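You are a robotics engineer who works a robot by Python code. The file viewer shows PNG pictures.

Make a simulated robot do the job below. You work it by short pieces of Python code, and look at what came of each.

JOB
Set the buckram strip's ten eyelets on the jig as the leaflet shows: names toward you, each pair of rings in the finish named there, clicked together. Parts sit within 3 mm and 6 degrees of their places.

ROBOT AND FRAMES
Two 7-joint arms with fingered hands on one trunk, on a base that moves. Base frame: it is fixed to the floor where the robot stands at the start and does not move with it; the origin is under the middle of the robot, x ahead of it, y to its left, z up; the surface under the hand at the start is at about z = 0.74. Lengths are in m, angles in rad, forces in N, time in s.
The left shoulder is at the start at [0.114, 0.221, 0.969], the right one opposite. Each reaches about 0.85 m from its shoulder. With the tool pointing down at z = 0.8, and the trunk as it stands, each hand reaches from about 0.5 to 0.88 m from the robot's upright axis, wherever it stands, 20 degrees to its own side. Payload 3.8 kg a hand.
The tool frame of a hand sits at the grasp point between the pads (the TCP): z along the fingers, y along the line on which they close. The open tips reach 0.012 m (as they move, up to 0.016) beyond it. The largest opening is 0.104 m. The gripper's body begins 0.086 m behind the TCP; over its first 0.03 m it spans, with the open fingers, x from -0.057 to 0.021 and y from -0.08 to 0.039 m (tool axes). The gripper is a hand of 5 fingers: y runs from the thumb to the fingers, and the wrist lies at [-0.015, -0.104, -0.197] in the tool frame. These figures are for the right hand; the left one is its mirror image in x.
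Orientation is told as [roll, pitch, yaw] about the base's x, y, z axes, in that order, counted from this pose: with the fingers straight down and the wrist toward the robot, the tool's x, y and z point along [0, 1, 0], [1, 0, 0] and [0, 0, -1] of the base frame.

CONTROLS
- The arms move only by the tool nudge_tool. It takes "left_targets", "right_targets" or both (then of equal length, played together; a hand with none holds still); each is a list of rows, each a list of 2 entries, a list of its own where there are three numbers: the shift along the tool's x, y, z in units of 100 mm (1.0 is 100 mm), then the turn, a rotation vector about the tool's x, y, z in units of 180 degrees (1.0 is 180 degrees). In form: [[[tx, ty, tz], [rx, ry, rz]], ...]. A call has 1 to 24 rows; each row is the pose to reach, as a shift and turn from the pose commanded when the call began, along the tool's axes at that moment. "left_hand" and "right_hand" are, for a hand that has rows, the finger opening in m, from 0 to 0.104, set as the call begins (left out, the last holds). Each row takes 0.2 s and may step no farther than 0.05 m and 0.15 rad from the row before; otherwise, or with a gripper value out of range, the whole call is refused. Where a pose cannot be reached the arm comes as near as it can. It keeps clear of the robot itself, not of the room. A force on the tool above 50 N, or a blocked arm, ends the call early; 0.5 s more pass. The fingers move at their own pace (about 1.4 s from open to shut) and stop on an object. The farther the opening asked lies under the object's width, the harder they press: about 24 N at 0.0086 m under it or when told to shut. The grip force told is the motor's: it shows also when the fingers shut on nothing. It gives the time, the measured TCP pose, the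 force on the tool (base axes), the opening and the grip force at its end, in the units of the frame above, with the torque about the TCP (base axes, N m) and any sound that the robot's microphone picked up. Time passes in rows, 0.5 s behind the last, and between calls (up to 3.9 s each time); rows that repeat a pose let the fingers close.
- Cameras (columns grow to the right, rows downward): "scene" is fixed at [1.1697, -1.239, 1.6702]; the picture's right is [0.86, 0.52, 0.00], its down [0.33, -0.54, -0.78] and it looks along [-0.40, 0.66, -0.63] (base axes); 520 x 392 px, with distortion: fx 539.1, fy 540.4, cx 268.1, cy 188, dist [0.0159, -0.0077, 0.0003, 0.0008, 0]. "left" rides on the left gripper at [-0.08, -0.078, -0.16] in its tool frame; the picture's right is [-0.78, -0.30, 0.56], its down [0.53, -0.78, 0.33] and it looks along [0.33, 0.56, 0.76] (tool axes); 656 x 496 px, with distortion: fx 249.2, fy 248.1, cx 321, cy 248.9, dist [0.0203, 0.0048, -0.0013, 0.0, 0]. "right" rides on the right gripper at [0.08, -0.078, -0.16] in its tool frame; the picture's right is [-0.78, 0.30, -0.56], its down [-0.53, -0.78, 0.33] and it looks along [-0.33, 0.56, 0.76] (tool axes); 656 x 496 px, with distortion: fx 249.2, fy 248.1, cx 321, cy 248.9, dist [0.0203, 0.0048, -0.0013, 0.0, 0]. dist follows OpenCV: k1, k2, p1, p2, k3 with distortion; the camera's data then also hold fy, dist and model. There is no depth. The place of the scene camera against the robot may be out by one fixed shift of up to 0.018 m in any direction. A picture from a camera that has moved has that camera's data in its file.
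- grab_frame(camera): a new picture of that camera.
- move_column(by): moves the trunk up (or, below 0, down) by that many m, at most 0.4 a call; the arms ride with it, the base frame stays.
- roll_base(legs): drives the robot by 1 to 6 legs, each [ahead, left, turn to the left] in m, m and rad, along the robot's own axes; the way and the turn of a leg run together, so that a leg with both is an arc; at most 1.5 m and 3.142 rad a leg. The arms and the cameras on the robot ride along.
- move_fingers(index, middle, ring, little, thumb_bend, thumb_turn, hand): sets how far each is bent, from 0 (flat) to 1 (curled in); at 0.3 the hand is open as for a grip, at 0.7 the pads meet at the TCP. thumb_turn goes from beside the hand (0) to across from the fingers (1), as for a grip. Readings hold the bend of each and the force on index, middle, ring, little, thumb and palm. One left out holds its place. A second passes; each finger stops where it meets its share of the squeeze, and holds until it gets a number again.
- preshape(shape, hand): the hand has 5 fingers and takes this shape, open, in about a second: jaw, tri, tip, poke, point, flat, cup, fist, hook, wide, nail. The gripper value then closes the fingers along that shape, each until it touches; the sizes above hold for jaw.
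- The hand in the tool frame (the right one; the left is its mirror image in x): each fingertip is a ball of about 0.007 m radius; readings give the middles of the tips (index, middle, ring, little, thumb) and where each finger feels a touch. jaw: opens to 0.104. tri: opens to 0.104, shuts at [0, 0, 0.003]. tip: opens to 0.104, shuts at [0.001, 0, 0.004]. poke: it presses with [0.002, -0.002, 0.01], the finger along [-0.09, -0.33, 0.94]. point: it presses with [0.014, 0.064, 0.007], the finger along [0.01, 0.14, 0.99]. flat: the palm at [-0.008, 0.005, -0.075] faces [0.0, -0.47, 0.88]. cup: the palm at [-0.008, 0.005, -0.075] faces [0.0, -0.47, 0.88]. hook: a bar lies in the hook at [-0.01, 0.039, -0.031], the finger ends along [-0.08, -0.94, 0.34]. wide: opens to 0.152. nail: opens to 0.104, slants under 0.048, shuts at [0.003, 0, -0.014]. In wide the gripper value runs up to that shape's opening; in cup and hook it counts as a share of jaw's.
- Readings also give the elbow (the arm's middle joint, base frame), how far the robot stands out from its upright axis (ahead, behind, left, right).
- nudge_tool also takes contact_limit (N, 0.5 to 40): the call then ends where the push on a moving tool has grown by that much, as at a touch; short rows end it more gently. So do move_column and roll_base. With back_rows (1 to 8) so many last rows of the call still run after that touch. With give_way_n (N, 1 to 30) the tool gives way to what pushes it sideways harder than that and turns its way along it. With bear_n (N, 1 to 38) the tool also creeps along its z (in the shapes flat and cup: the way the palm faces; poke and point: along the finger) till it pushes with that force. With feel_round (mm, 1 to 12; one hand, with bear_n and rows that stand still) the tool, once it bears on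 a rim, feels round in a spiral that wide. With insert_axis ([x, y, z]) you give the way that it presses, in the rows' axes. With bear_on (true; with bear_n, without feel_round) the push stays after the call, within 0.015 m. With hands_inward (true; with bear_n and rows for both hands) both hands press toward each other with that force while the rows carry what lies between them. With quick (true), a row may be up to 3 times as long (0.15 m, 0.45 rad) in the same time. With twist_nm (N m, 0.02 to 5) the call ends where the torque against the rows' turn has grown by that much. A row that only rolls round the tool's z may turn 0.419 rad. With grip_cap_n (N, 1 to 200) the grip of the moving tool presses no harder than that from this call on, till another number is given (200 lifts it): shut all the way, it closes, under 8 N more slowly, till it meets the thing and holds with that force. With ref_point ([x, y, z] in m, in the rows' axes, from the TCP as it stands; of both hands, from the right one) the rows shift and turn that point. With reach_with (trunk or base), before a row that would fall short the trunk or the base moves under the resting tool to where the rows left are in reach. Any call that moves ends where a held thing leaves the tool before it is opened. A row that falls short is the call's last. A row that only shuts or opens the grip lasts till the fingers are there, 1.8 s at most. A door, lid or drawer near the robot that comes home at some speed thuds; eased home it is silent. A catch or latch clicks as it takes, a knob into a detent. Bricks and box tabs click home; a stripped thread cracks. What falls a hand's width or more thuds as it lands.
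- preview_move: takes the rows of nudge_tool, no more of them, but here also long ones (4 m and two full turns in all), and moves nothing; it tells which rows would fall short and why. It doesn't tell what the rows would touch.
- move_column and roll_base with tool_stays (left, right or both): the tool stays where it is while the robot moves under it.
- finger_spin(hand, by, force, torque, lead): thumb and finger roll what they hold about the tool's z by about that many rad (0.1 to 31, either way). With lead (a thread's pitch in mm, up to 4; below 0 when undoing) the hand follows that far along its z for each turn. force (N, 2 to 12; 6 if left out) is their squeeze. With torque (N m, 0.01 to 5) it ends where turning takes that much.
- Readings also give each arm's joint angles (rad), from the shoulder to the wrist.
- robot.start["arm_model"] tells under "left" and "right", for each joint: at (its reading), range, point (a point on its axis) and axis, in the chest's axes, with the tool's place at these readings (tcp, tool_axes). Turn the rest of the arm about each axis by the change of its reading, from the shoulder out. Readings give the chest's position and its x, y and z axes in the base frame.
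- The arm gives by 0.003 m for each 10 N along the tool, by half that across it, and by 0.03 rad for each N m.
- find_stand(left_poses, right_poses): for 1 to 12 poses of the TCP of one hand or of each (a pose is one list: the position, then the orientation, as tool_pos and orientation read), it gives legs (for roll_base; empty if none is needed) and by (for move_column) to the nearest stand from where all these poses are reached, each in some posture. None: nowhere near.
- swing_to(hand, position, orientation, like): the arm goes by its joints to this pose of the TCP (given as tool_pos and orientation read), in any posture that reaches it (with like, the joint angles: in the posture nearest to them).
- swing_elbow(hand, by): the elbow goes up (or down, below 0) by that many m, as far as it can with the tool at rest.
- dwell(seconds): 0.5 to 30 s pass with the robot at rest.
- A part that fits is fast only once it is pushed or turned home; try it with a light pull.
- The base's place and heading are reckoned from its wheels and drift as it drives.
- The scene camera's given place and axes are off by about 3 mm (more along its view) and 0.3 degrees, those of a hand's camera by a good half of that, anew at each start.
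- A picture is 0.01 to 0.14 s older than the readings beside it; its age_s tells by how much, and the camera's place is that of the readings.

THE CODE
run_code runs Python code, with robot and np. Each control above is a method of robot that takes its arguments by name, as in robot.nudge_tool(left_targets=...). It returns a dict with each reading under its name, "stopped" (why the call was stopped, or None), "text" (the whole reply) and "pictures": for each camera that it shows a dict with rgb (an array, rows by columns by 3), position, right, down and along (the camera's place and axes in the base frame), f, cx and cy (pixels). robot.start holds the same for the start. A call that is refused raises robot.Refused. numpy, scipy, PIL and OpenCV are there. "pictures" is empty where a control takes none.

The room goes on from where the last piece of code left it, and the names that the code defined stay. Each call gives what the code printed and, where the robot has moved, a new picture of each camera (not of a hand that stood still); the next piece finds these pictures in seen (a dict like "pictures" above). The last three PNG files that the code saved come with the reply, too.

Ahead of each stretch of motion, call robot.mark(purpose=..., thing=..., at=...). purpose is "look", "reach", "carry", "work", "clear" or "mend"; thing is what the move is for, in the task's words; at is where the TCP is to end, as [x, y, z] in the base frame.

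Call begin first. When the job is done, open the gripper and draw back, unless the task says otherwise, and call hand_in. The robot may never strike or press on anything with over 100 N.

Request:
begin()

```text
The code runs in /workdir/runs/start0.
time: 0.0
left_tool_pos: [0.4299, -0.0112, 1.0334]
left_orientation: [0.0, -0.001, 0.0]
left_ft_force: [-0.1, -0.4, -0.3]
left_torque: [0.0, -0.01, -0.02]
left_finger_gap: 0.1035
left_finger_force: 0.1
left_shape: jaw
left_bend: [0.3, 0.3, 0.3, 0.3, 0.3, 0.97]
left_finger forces: [0.0, 0.0, 0.0, 0.0, 0.1, 0.0]
left_fingertips: [[-0.0052, 0.0582, 0.0034], [0.0107, 0.0597, 0.0039], [0.0283, 0.0601, 0.0002], [0.0433, 0.0569, -0.0196], [-0.0005, -0.0601, 0.0012]]
left_joint angles: [2.346, 0.361, -1.094, 1.941, 1.482, -2.011, 1.504]
left_elbow: [0.3705, 0.3021, 1.0917]
right_tool_pos: [0.4448, -0.3872, 1.0293]
right_orientation: [-0.001, 0.0, 0.002]
right_ft_force: [-0.6, -0.3, -0.9]
right_torque: [-0.05, 0.0, -0.01]
right_finger_gap: 0.1035
right_finger_force: 0.1
right_shape: jaw
right_bend: [0.3, 0.3, 0.3, 0.3, 0.3, 0.97]
right_finger forces: [0.0, 0.1, 0.0, 0.1, 0.0, 0.0]
right_fingertips: [[0.0062, 0.0575, 0.0036], [-0.0112, 0.0583, 0.0037], [-0.028, 0.0591, 0.0003], [-0.0428, 0.0569, -0.0194], [0.0001, -0.0592, 0.0029]]
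right_joint angles: [0.543, 1.585, 0.684, 1.997, 1.667, -1.751, 0.442]
right_elbow: [0.1323, -0.5134, 0.9973]
trunk travel left (down, up): [-0.075, 0.381]
robot x, y, heading: [-0.0006, -0.0025, 0.0]
stands out: [0.52, 0.316, 0.363, 0.576]
chest position: [0.0774, 0.0001, 0.9833]
chest axes: [[0.9295, 0.0, -0.3689], [0.0, 1.0, 0.0001], [0.3689, -0.0001, 0.9295]]
at 0 s; pictures: scene, right, left
```

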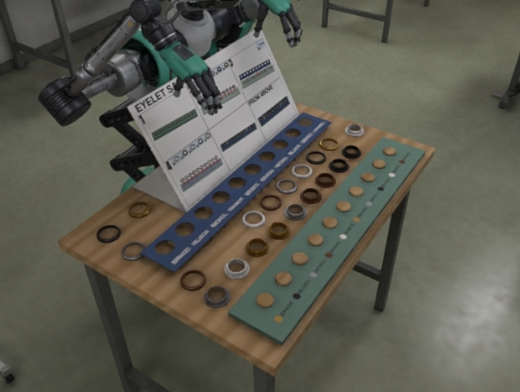

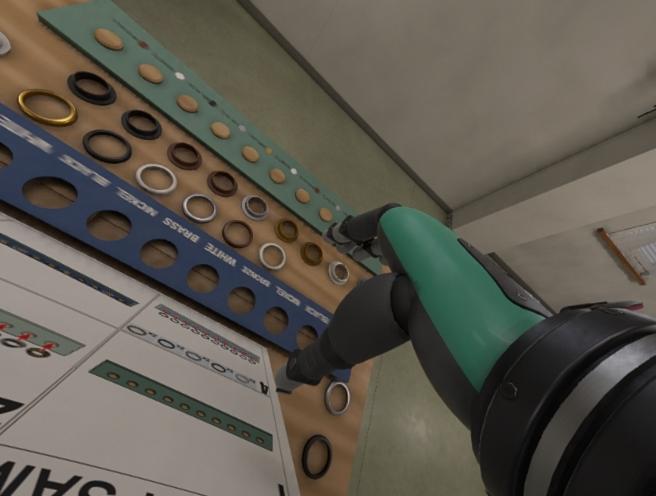

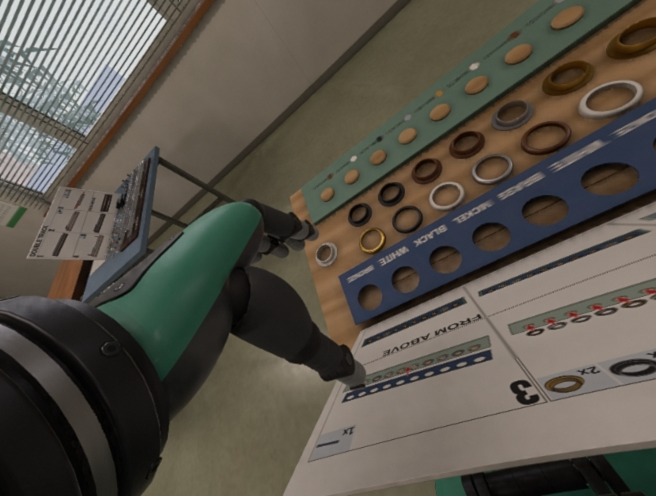

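```python
import cv2, json
from PIL import Image
S=robot.start
print(S.keys())
for k,p in S['pictures'].items():
    print(k,{a:(b if a!='rgb' else b.shape) for a,b in p.items()})
print(json.dumps(S['arm_model'],default=lambda x:np.array(x).tolist()))
def save(img,name,s=1):
    im=Image.fromarray(img)
    if s!=1: im=im.resize((int(im.width*s),int(im.height*s)),Image.LANCZOS)
    im.save(name)
P0=S['pictures']
save(P0['scene']['rgb'],'s.png',3)
save(P0['left']['rgb'][::-1,::-1].copy(),'l.png',2.4)
save(P0['right']['rgb'][::-1,::-1].copy(),'r.png',2.4)
```

```text
dict_keys(['stopped', 'text', 'time', 'left_tool_pos', 'left_orientation', 'left_ft_force', 'left_torque', 'left_finger_gap', 'left_finger_force', 'left_shape', 'left_bend', 'left_finger forces', 'left_fingertips', 'left_joint angles', 'left_elbow', 'right_tool_pos', 'right_orientation', 'right_ft_force', 'right_torque', 'right_finger_gap', 'right_finger_force', 'right_shape', 'right_bend', 'right_finger forces', 'right_fingertips', 'right_joint angles', 'right_elbow', 'trunk travel left (down, up)', 'robot x, y, heading', 'stands out', 'chest position', 'chest axes', 'pictures', 'arm_model'])
scene {'position': array([ 1.1697, -1.239 ,  1.6702]), 'right': array([0.8559, 0.5171, 0.    ]), 'down': array([ 0.3264, -0.5402, -0.7757]), 'along': array([-0.4011,  0.6639, -0.6311]), 'f': 539.1, 'cx': 268.1, 'cy': 188.0, 'fy': 540.4, 'dist': array([ 0.0159, -0.0077,  0.0003,  0.0008,  0.    ]), 'model': 'radial', 'age_s': 0.072, 'rgb': (392, 520, 3)}
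right {'position': array([ 0.3665, -0.3053,  1.1892]), 'right': array([ 0.2965, -0.7756,  0.5573]), 'down': array([-0.7768, -0.5353, -0.3318]), 'along': array([ 0.5557, -0.3345, -0.7611]), 'f': 249.2, 'cx': 321.0, 'cy': 248.9, 'fy': 248.1, 'dist': array([ 0.0203,  0.0048, -0.0013,  0.    ,  0.    ]), 'model': 'radial', 'age_s': 0.082, 'rgb': (496, 656, 3)}
left {'position': array([ 0.3535, -0.0908,  1.1942]), 'right': array([-0.2974, -0.7748, -0.5578]), 'down': array([-0.777 ,  0.536 , -0.3301]), 'along': array([ 0.5548,  0.3352, -0.7615]), 'f': 249.2, 'cx': 321.0, 'cy': 248.9, 'fy': 248.1, 'dist': array([ 0.0203,  0.0048, -0.0013,  0.    ,  0.    ]), 'model': 'radial', 'age_s': 0.072, 'rgb': (496, 656, 3)}
{"left": {"at": [2.34642, 0.36076, -1.09502, 1.94116, 1.48126, -2.0101, 1.50447], "range": [[-1.15192, 2.96706], [-0.40143, 2.56563], [-2.56563, 2.56563], [0.03491, 2.51327], [-2.86234, 2.86234], [-2.00713, 2.00713], [-3.00197, 3.00197]], "point": [[0.0396, 0.1522, 0.0001], [0.0396, 0.2212, 0.0001], [0.0981, 0.2521, 0.0575], [0.2318, 0.2997, 0.2077], [0.2143, 0.2057, 0.2602], [0.1403, 0.0043, 0.321], [0.1872, 0.0043, 0.2924]], "axis": [[0.0, -1.0, 0.0001], [-0.7004, 0.0001, 0.7138], [-0.6678, -0.353, -0.6553], [0.738, -0.4286, -0.5212], [0.332, 0.9031, -0.2725], [-0.5191, -0.0663, -0.8521], [-0.854, 0.0, 0.5203]], "slides": [false, false, false, false, false, false, false], "tcp": [0.3101, -0.0107, 0.1762], "tool_axes": [[0.0, 1.0, 0.0], [0.9295, 0.0, 0.3689], [0.3689, 0.0, -0.9295]]}, "right": {"at": [0.54227, 1.58441, 0.68365, 1.99648, 1.66644, -1.74987, 0.44174], "range": [[-1.15192, 2.96706], [-0.40143, 2.56563], [-2.56563, 2.56563], [0.03491, 2.51327], [-2.86234, 2.86234], [-2.00713, 2.00713], [-3.00197, 3.00197]], "point": [[0.0396, -0.152, 0.0002], [0.0396, -0.221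, 0.0002], [0.039, -0.3086, 0.0012], [0.0475, -0.5127, 0.0314], [0.0841, -0.4954, 0.1327], [0.1533, -0.4016, 0.3228], [0.2003, -0.4016, 0.2942]], "axis": [[0.0, -1.0, 0.0001], [-0.8563, 0.0, -0.5164], [-0.007, -0.9999, 0.0117], [-0.9412, 0.0106, 0.3377], [0.3106, 0.4207, 0.8524], [0.2223, -0.904, 0.3652], [0.8541, -0.0001, -0.5201]], "slides": [false, false, false, false, false, false, false], "tcp": [0.3232, -0.3866, 0.178], "tool_axes": [[0.0001, 1.0, -0.0001], [0.9294, 0.0, 0.3691], [0.3691, -0.0001, -0.9294]]}}
at 0 s; pictures: s.png, l.png, r.png
```

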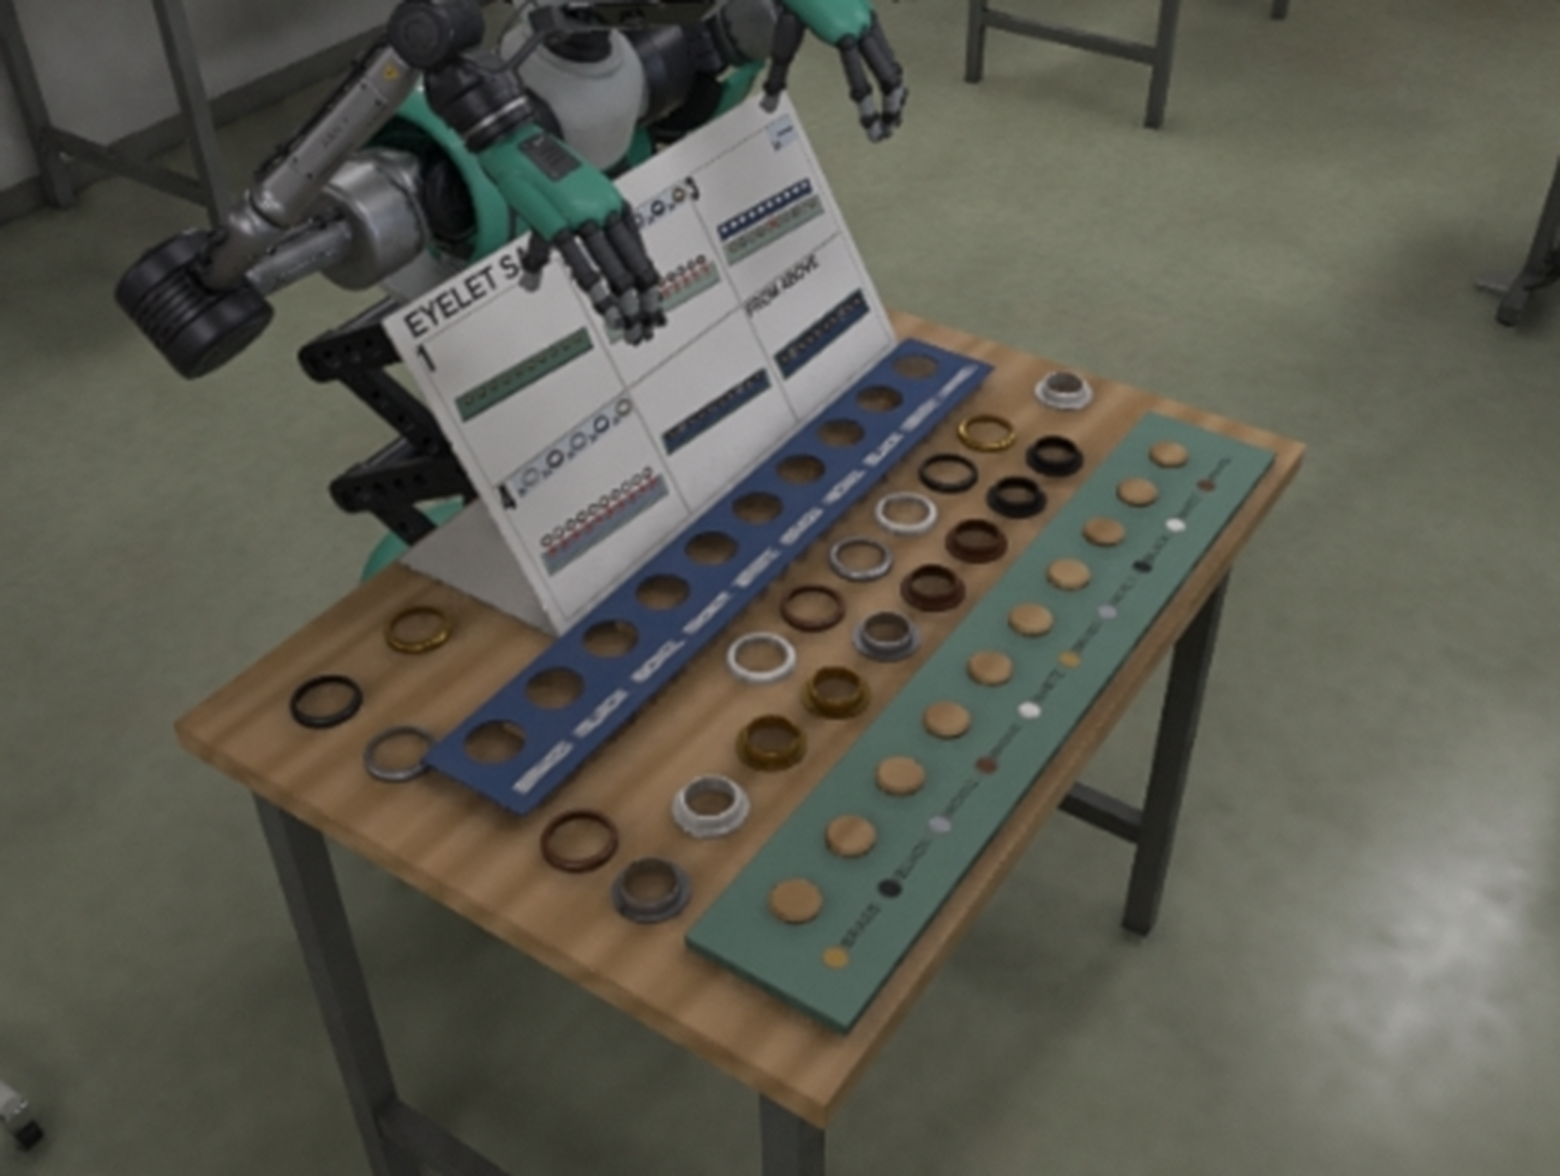

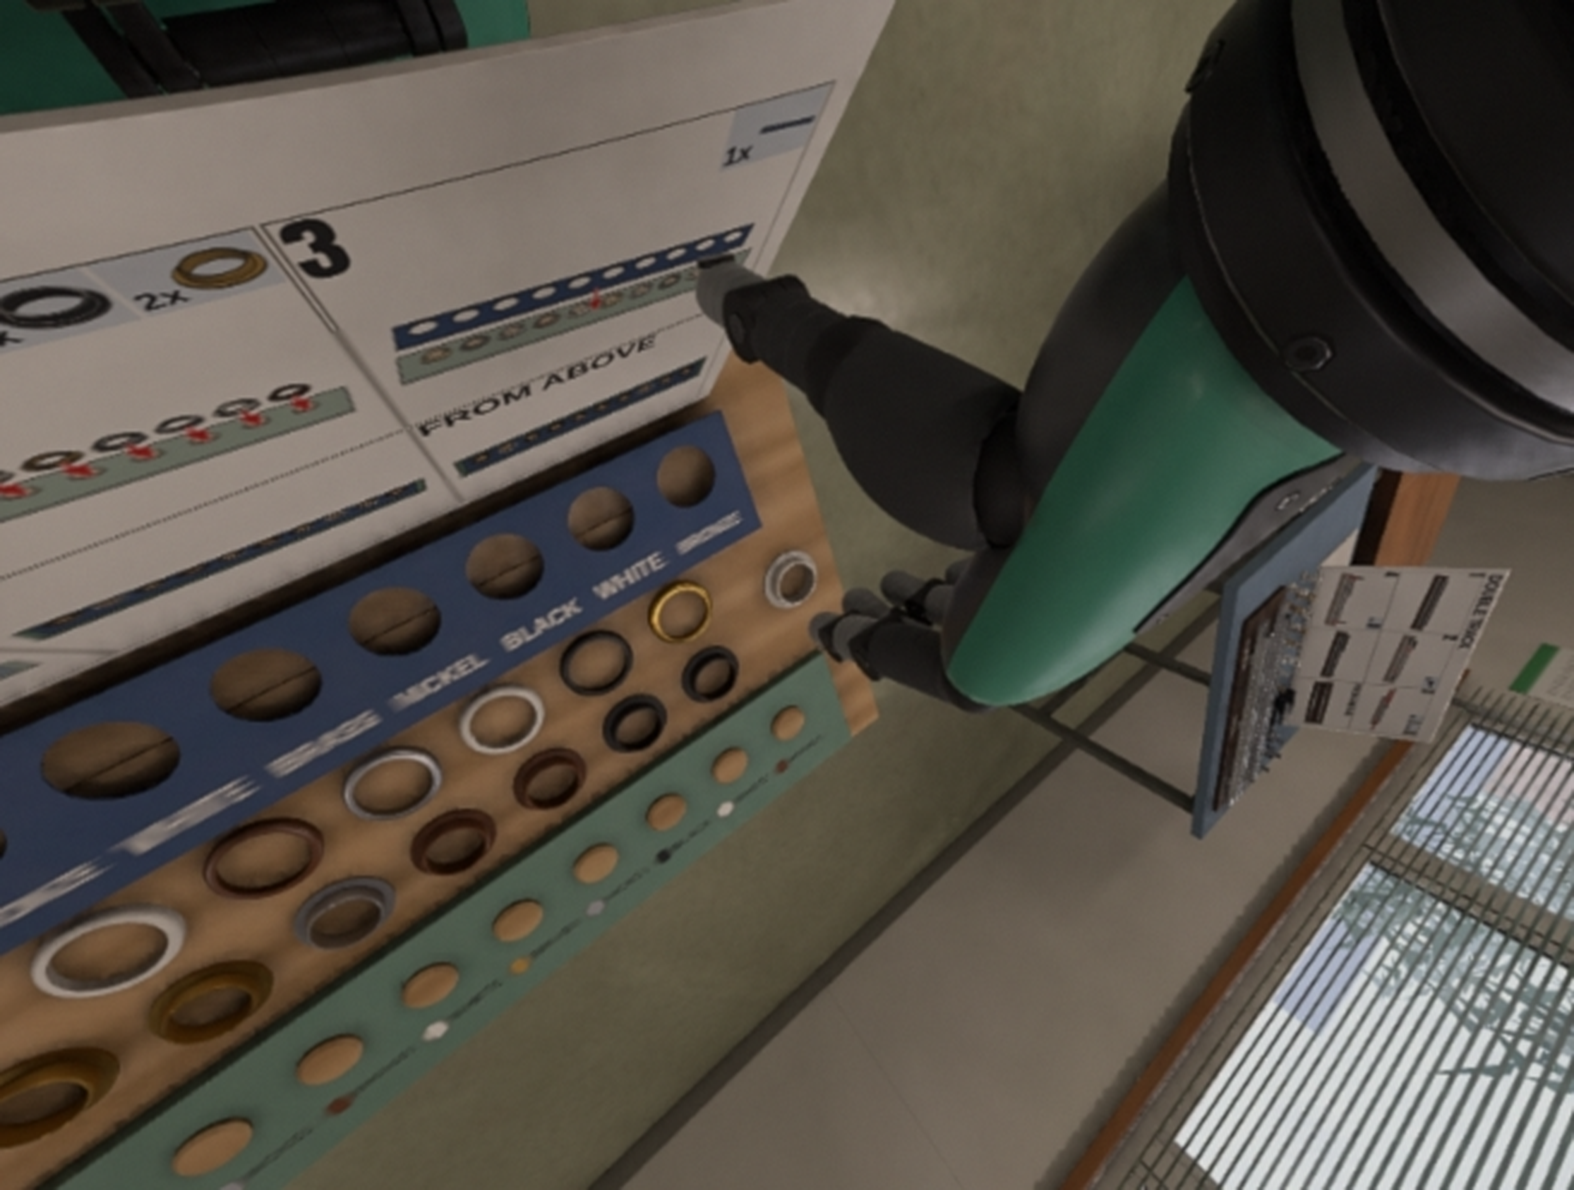

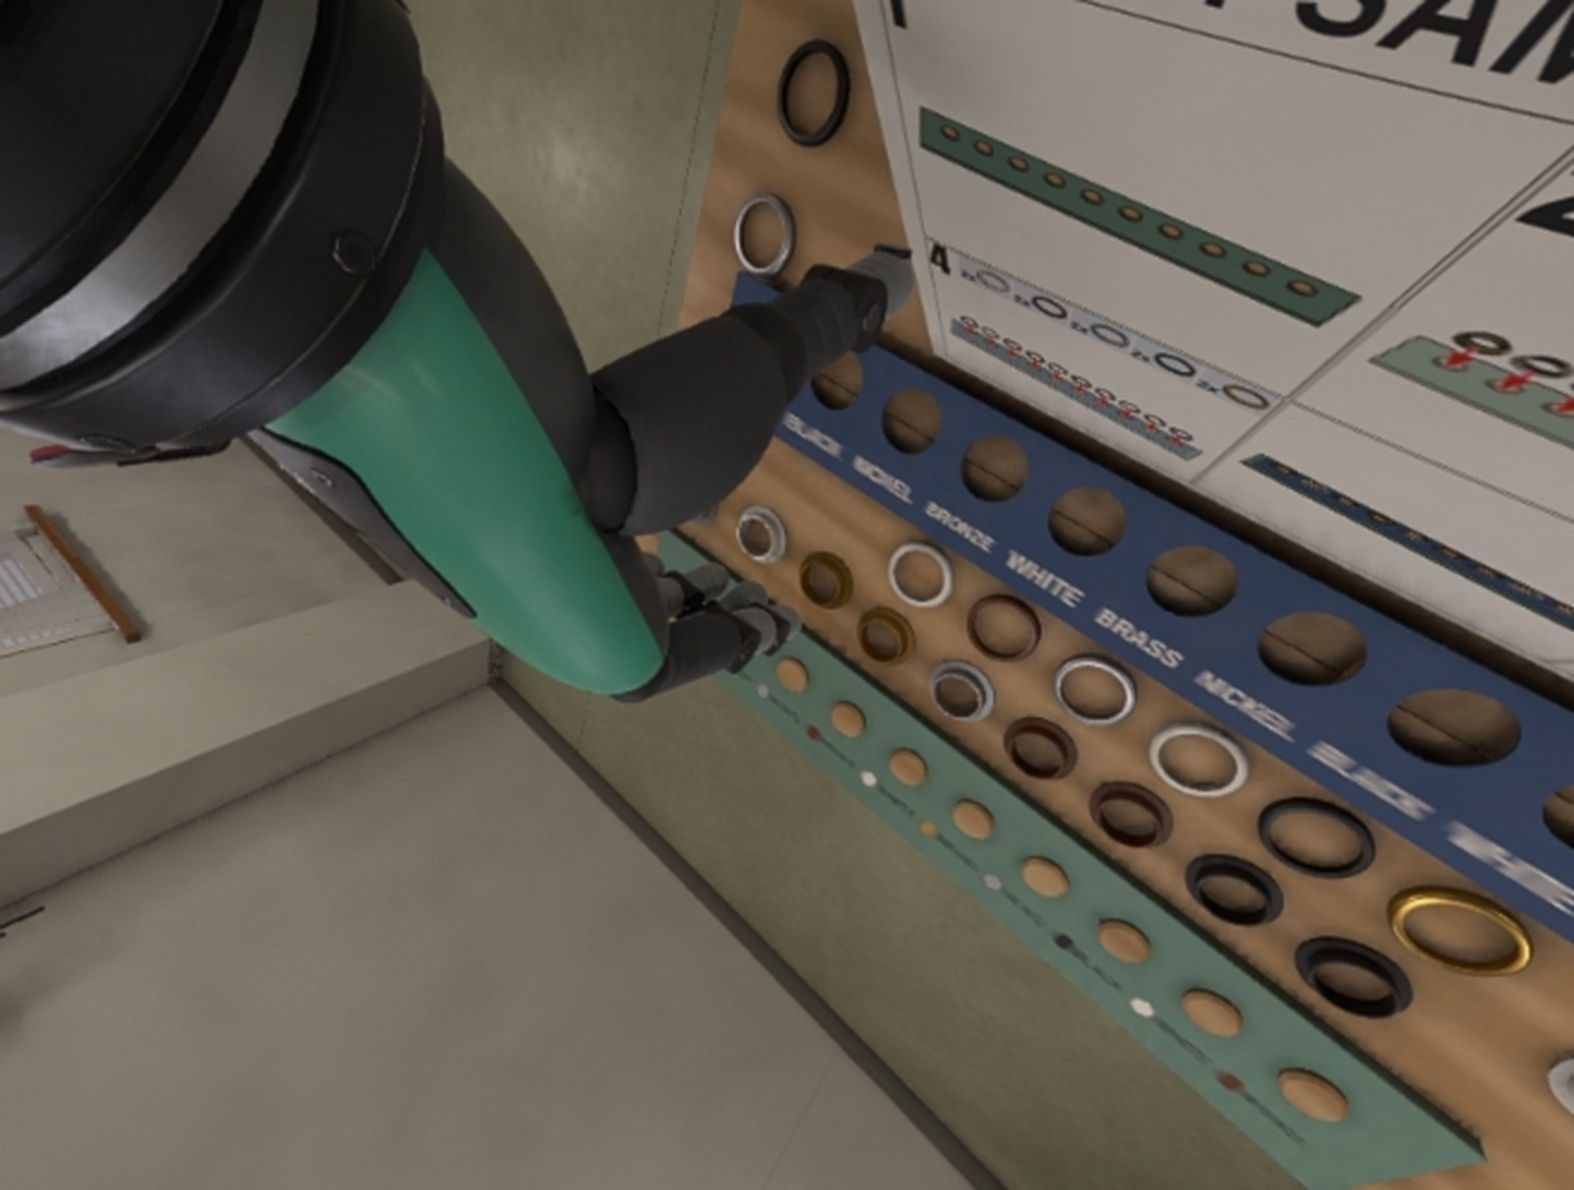

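```python
def camK(p): return np.array([[p['f'],0,p['cx']],[0,p['fy'],p['cy']],[0,0,1.]])
def camR(p): return np.array([p['right'],p['down'],p['along']],float)
def proj(p,X):
    X=np.asarray(X,float); sh=X.shape[:-1]
    Xc=(X.reshape(-1,3)-p['position'])@camR(p).T
    z=np.maximum(Xc[:,2],1e-4)
    x=Xc[:,0]/z;y=Xc[:,1]/z
    k1,k2,p1,p2,k3=p['dist'];r2=x*x+y*y
    rad=1+k1*r2+k2*r2*r2+k3*r2**3
    xd=x*rad+2*p1*x*y+p2*(r2+2*x*x); yd=y*rad+p1*(r2+2*y*y)+2*p2*x*y
    uv=np.stack([p['f']*xd+p['cx'],p['fy']*yd+p['cy']],1)
    uv[(Xc[:,2]<1e-3)|(r2>6)]=-1e4
    return uv.reshape(sh+(2,))
def ray(p,uv):
    uv=np.asarray(uv,float).reshape(-1,1,2)
    n=cv2.undistortPoints(uv,camK(p),np.array(p['dist'],float)).reshape(-1,2)
    d=np.c_[n,np.ones(len(n))]@camR(p)
    return d/np.linalg.norm(d,axis=1,keepdims=True)
def onz(p,uv,z):
    d=ray(p,uv); t=(z-p['position'][2])/d[:,2]
    return p['position']+d*t[:,None]
def tri(obs):
    A=np.zeros((3,3));b=np.zeros(3)
    for p,uv in obs:
        d=ray(p,uv)[0];M=np.eye(3)-np.outer(d,d);A+=M;b+=M@p['position']
    X=np.linalg.solve(A,b)
    return X,[np.round(proj(p,X)-uv,1) for p,uv in obs]
def top(p,z,x0,x1,y0,y1,res=0.0005,grid=0.05):
    # rows: x increasing downward, columns: y increasing to the right (as seen from the table's front)
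    xs=np.arange(x0,x1,res);ys=np.arange(y0,y1,res)
    X=np.stack([np.repeat(xs[:,None],len(ys),1),np.repeat(ys[None],len(xs),0),np.full((len(xs),len(ys)),z)],-1)
    uv=proj(p,X).astype(np.float32)
    im=cv2.remap(p['rgb'],uv[...,0],uv[...,1],cv2.INTER_CUBIC)
    if grid:
        for x in np.arange(np.ceil(x0/grid)*grid,x1,grid):
            r=int(round((x-x0)/res));cv2.line(im,(0,r),(12,r),(255,255,0),1);cv2.putText(im,'%.2f'%x,(14,r+4),0,0.45,(255,255,0),1)
        for y in np.arange(np.ceil(y0/grid)*grid,y1,grid):
            c=int(round((y-y0)/res));cv2.line(im,(c,0),(c,12),(255,255,0),1);cv2.putText(im,'%.2f'%y,(c-16,26),0,0.45,(255,255,0),1)
    return im
for k in P0: save(top(P0[k],0.74,0.25,0.95,-0.7,0.3,0.00065),'t_%s.png'%k)
```

```text
at 0 s; pictures: t_scene.png, t_right.png, t_left.png
```

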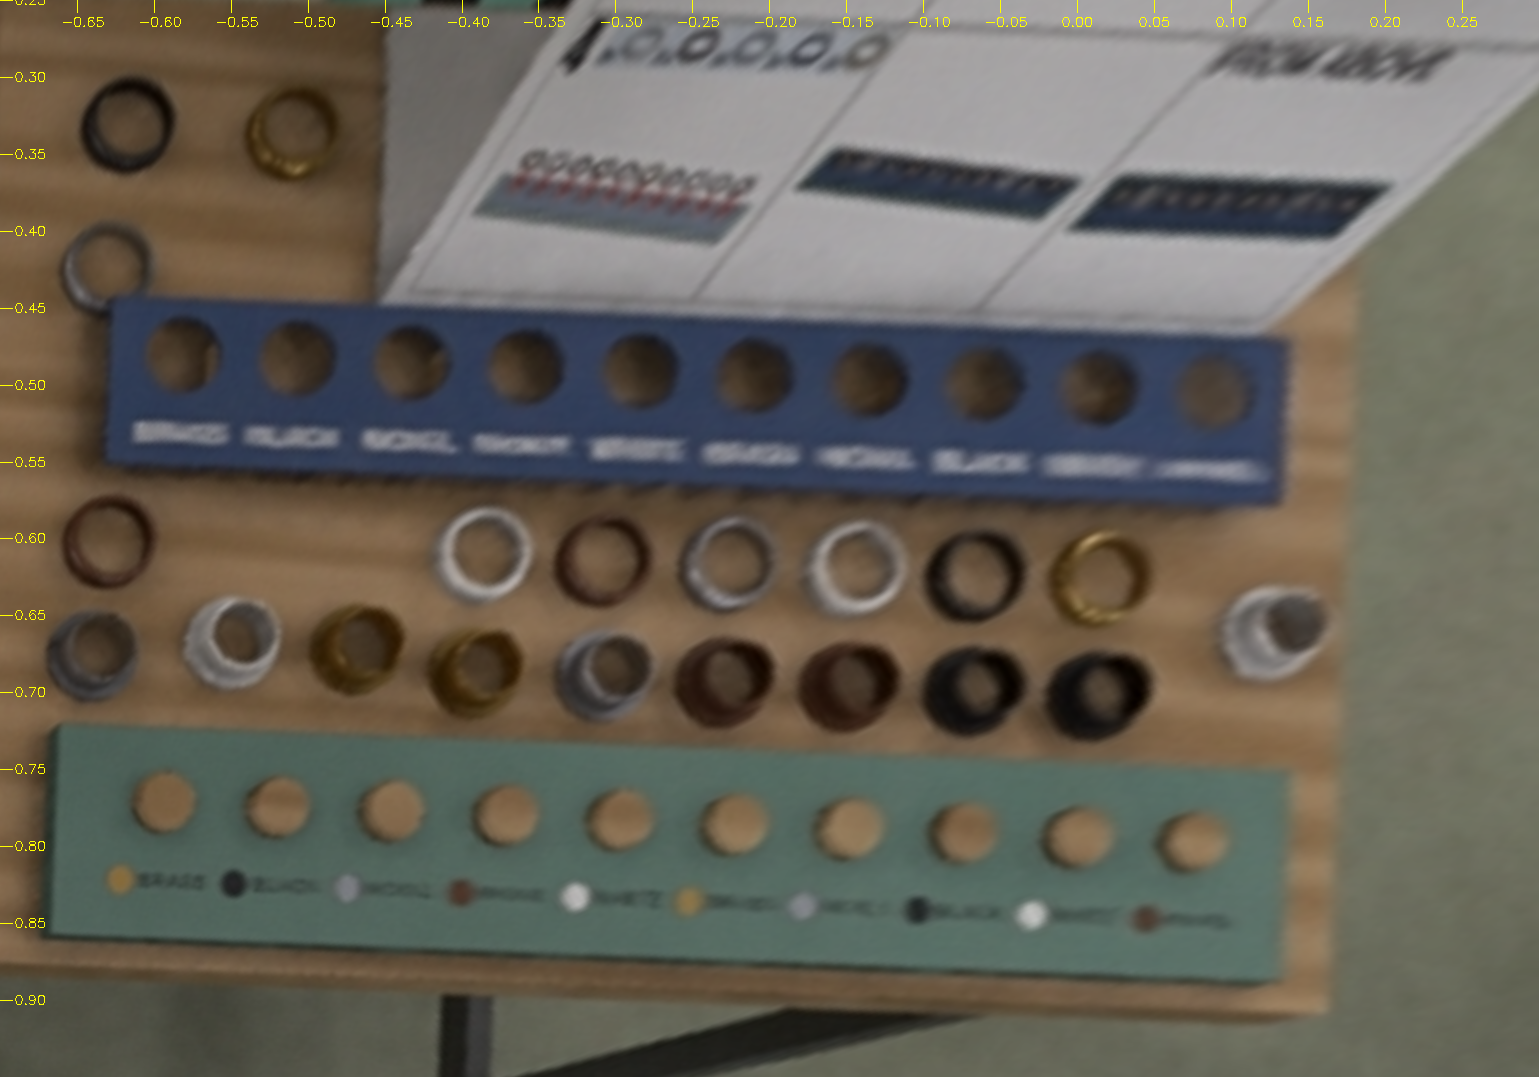

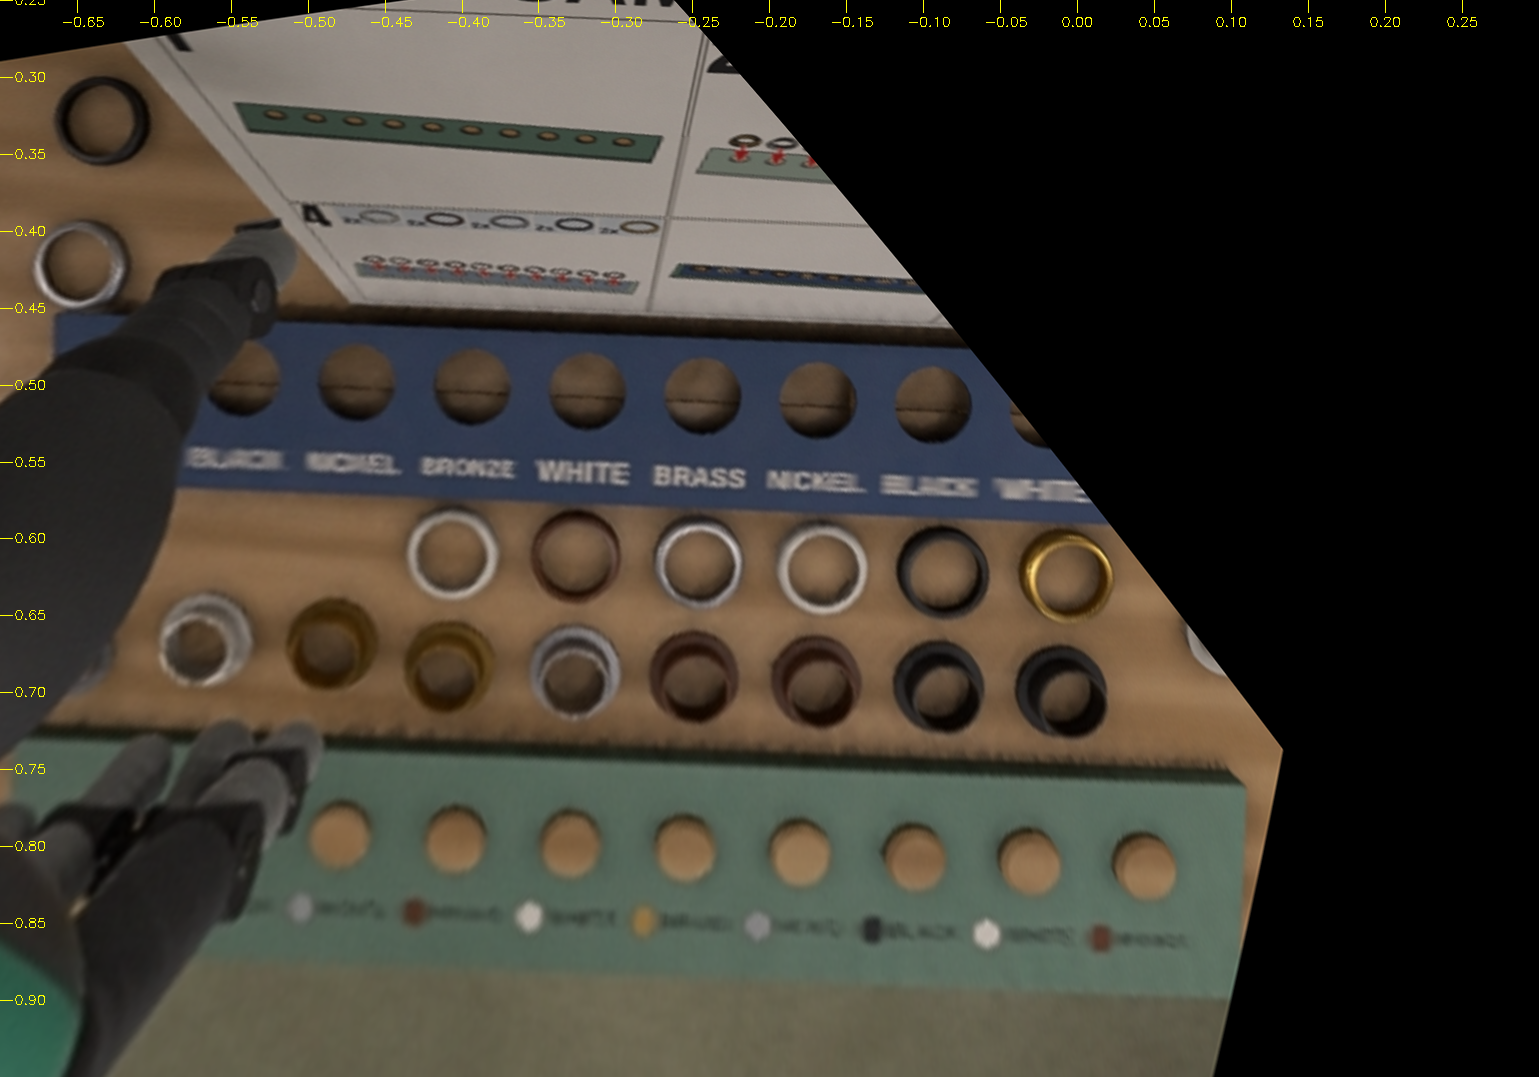

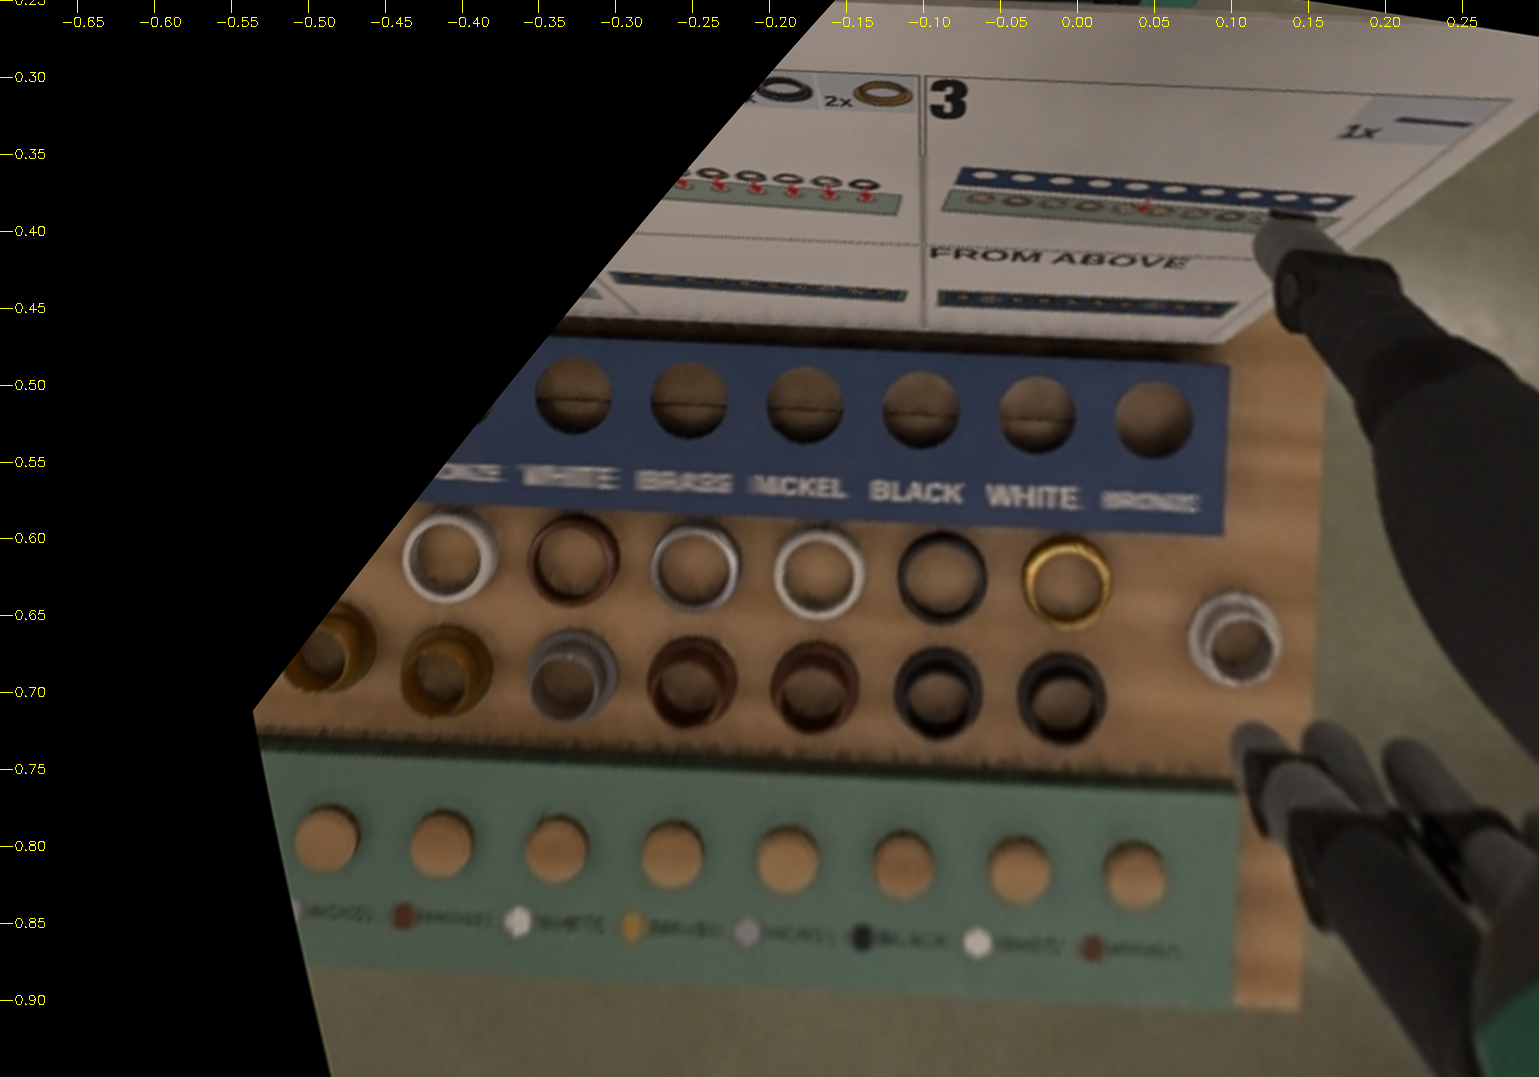

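```python
for k in P0: save(top(P0[k],0.0,-1.5,3.5,-2.8,2.5,0.005,0.5),'f_%s.png'%k)
sc=P0['scene'];L=P0['left'];Rr=P0['right']
print('table corners',onz(sc,[[175/3,722/3],[828/3,1108/3],[1305/3,443/3]],0.74))
print('floor things',onz(sc,[[30/3,1145/3],[1138/3,932/3],[1155/3,125/3],[975/3,80/3],[1505/3,320/3],[60/3,205/3]],0))
```

```text
table corners [[ 0.24557517 -0.69859631  0.74      ]
 [ 0.87801213 -0.72682763  0.74      ]
 [ 0.90841028  0.1626984   0.74      ]]
floor things [[-1.05155004e-01 -8.26061234e-01  0.00000000e+00]
 [ 8.57207311e-01  1.02375938e-01  0.00000000e+00]
 [-3.57754694e-02  2.41406181e+00  0.00000000e+00]
 [-5.35721343e-01  2.43438496e+00  0.00000000e+00]
 [ 9.07789323e-01  1.90233832e+00  0.00000000e+00]
 [-1.97715798e+00  7.43879160e-01  2.22044605e-16]]
at 0 s; pictures: f_scene.png, f_right.png, f_left.png
```

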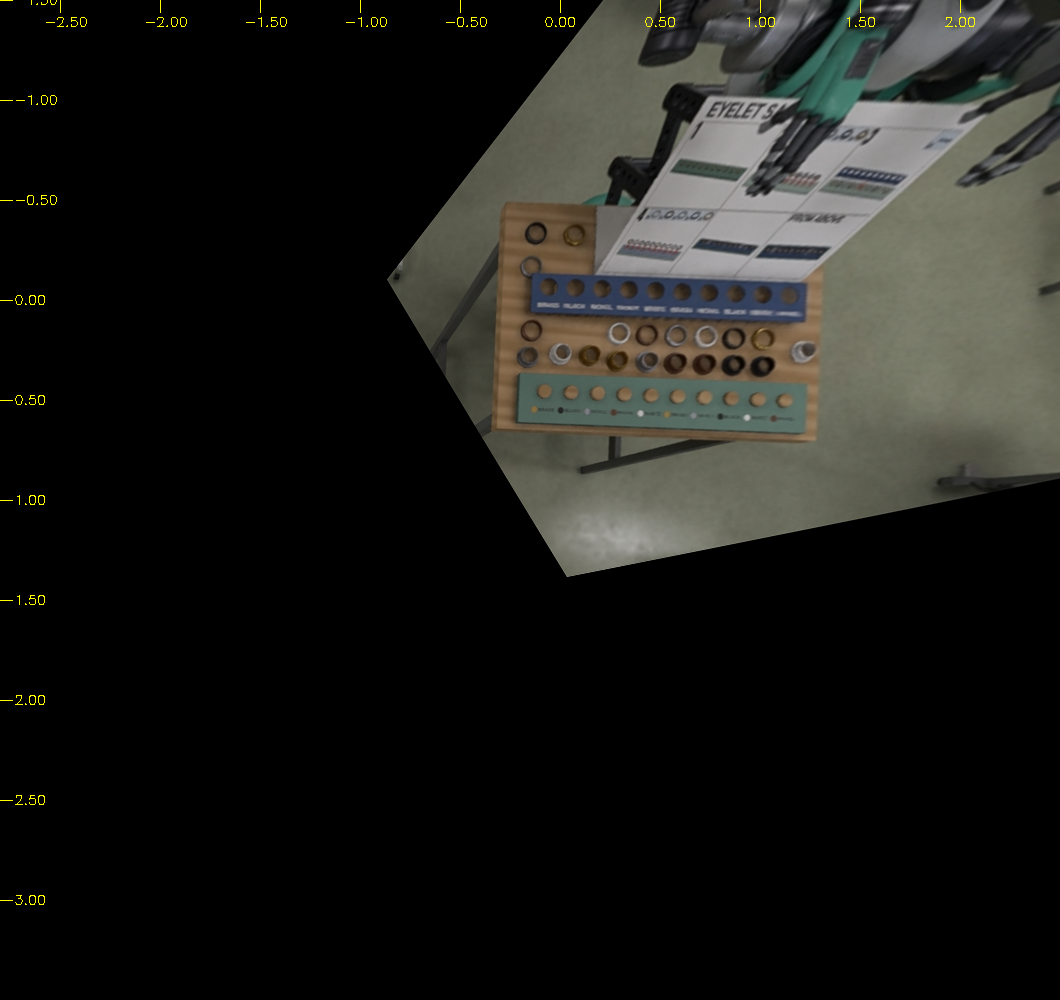

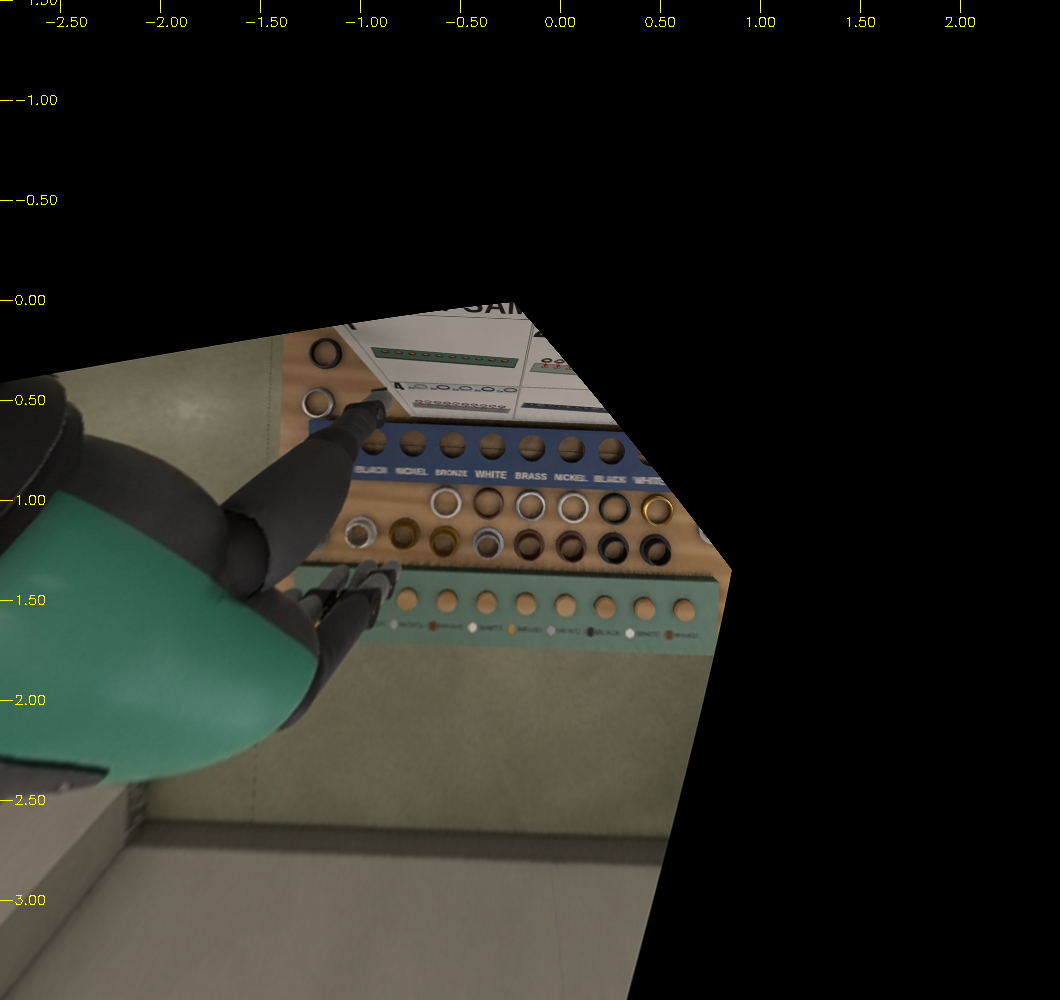

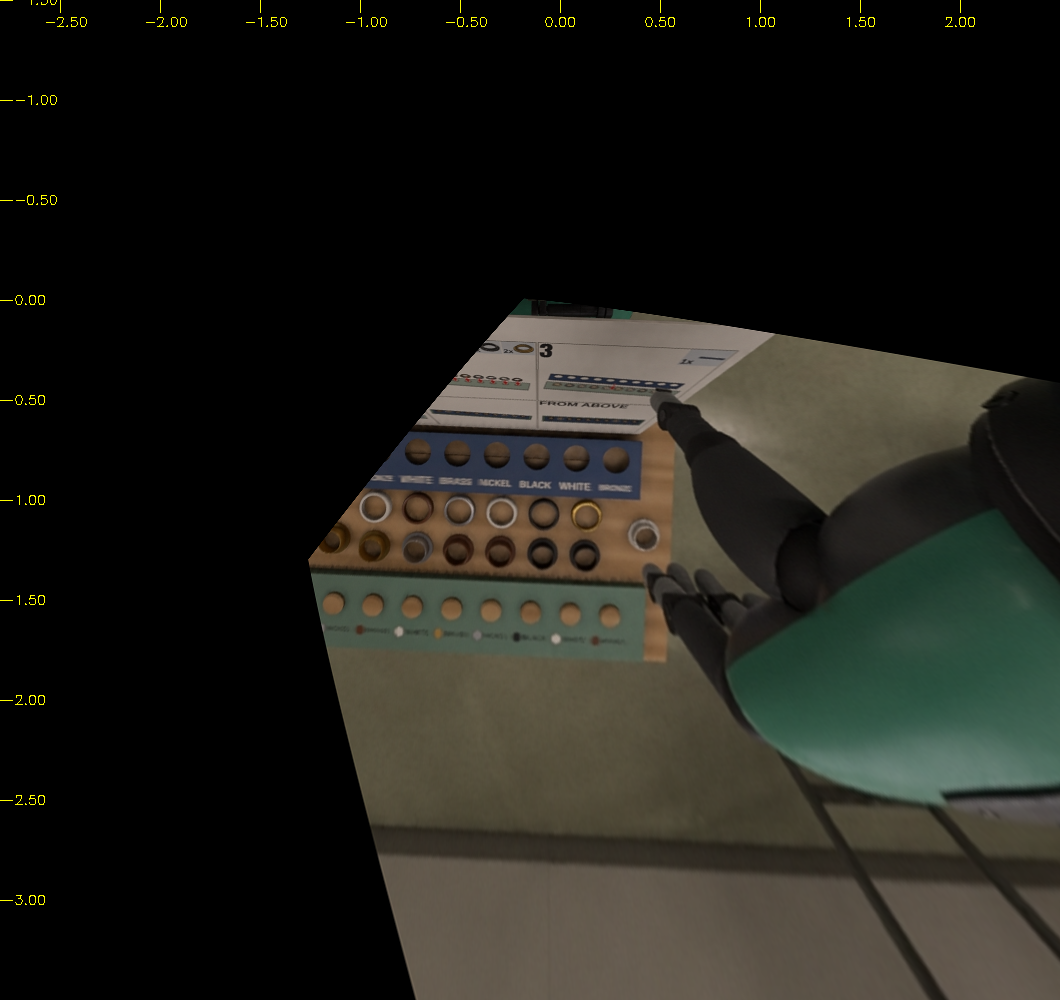

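```python
def unflip(u,v,s=2.4): return [655-(u/s-0.5+0.5/s),495-(v/s-0.5+0.5/s)]
print('leaflet 1x corner',tri([(sc,[792/3,112/3]),(L,unflip(833,83))]))
print('leaflet 3 corner',tri([(sc,[678/3,178/3]),(L,unflip(262,225))]))
print('leaflet low right',tri([(sc,[895/3,345/3]),(L,unflip(704,400))]))
print('leaflet low left',tri([(sc,[556/3,630/3]),(Rr,unflip(935,355))]))
print('other table',onz(L,[unflip(1195,838),unflip(1230,590),unflip(1372,470)],0.74))
print('other table',onz(L,[unflip(1195,838),unflip(1230,590),unflip(1372,470)],0.85))
print('other legs',onz(L,[unflip(1015,708),unflip(1128,648)],0.0))
# average still frames for less grain
def avg(cam,n=6):
    fr=[robot.grab_frame(camera=cam)['pictures'][cam] for _ in range(n)]
    p=dict(fr[-1]);p['rgbf']=np.mean([f['rgb'].astype(np.float32) for f in fr],0);p['rgb']=np.clip(p['rgbf']+.5,0,255).astype(np.uint8);return p
r=robot.grab_frame(camera='scene');print(r['text'])
A0={k:avg(k) for k in ['scene','left','right']}
save(A0['scene']['rgb'][20:290,110:340],'s.png',5)
```

```text
leaflet 1x corner (array([0.34119889, 0.09237409, 0.98118875]), [array([-2.6,  1.6]), array([-9.9, -5.4])])
leaflet 3 corner (array([ 0.33246362, -0.09198762,  0.98829442]), [array([-1.5, -0.2]), array([-9.8, -6. ])])
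leaflet low right (array([0.47579009, 0.08844226, 0.75312836]), [array([-1.5,  0.8]), array([-2.9, -1.2])])
leaflet low left (array([ 0.44803074, -0.46329748,  0.7537143 ]), [array([-1.7,  0. ]), array([-0.6, -2.5])])
other table [[2.17033355 0.96484132 0.74      ]
 [1.29499074 1.00093135 0.74      ]
 [1.35139925 1.62840045 0.74      ]]
other table [[1.73032542 0.70918182 0.85      ]
 [1.06697669 0.73653142 0.85      ]
 [1.10972396 1.21203751 0.85      ]]
other legs [[2.29368714 1.11683195 0.        ]
 [2.55071477 1.86975404 0.        ]]
taken
at 0 s; pictures: s.png
```

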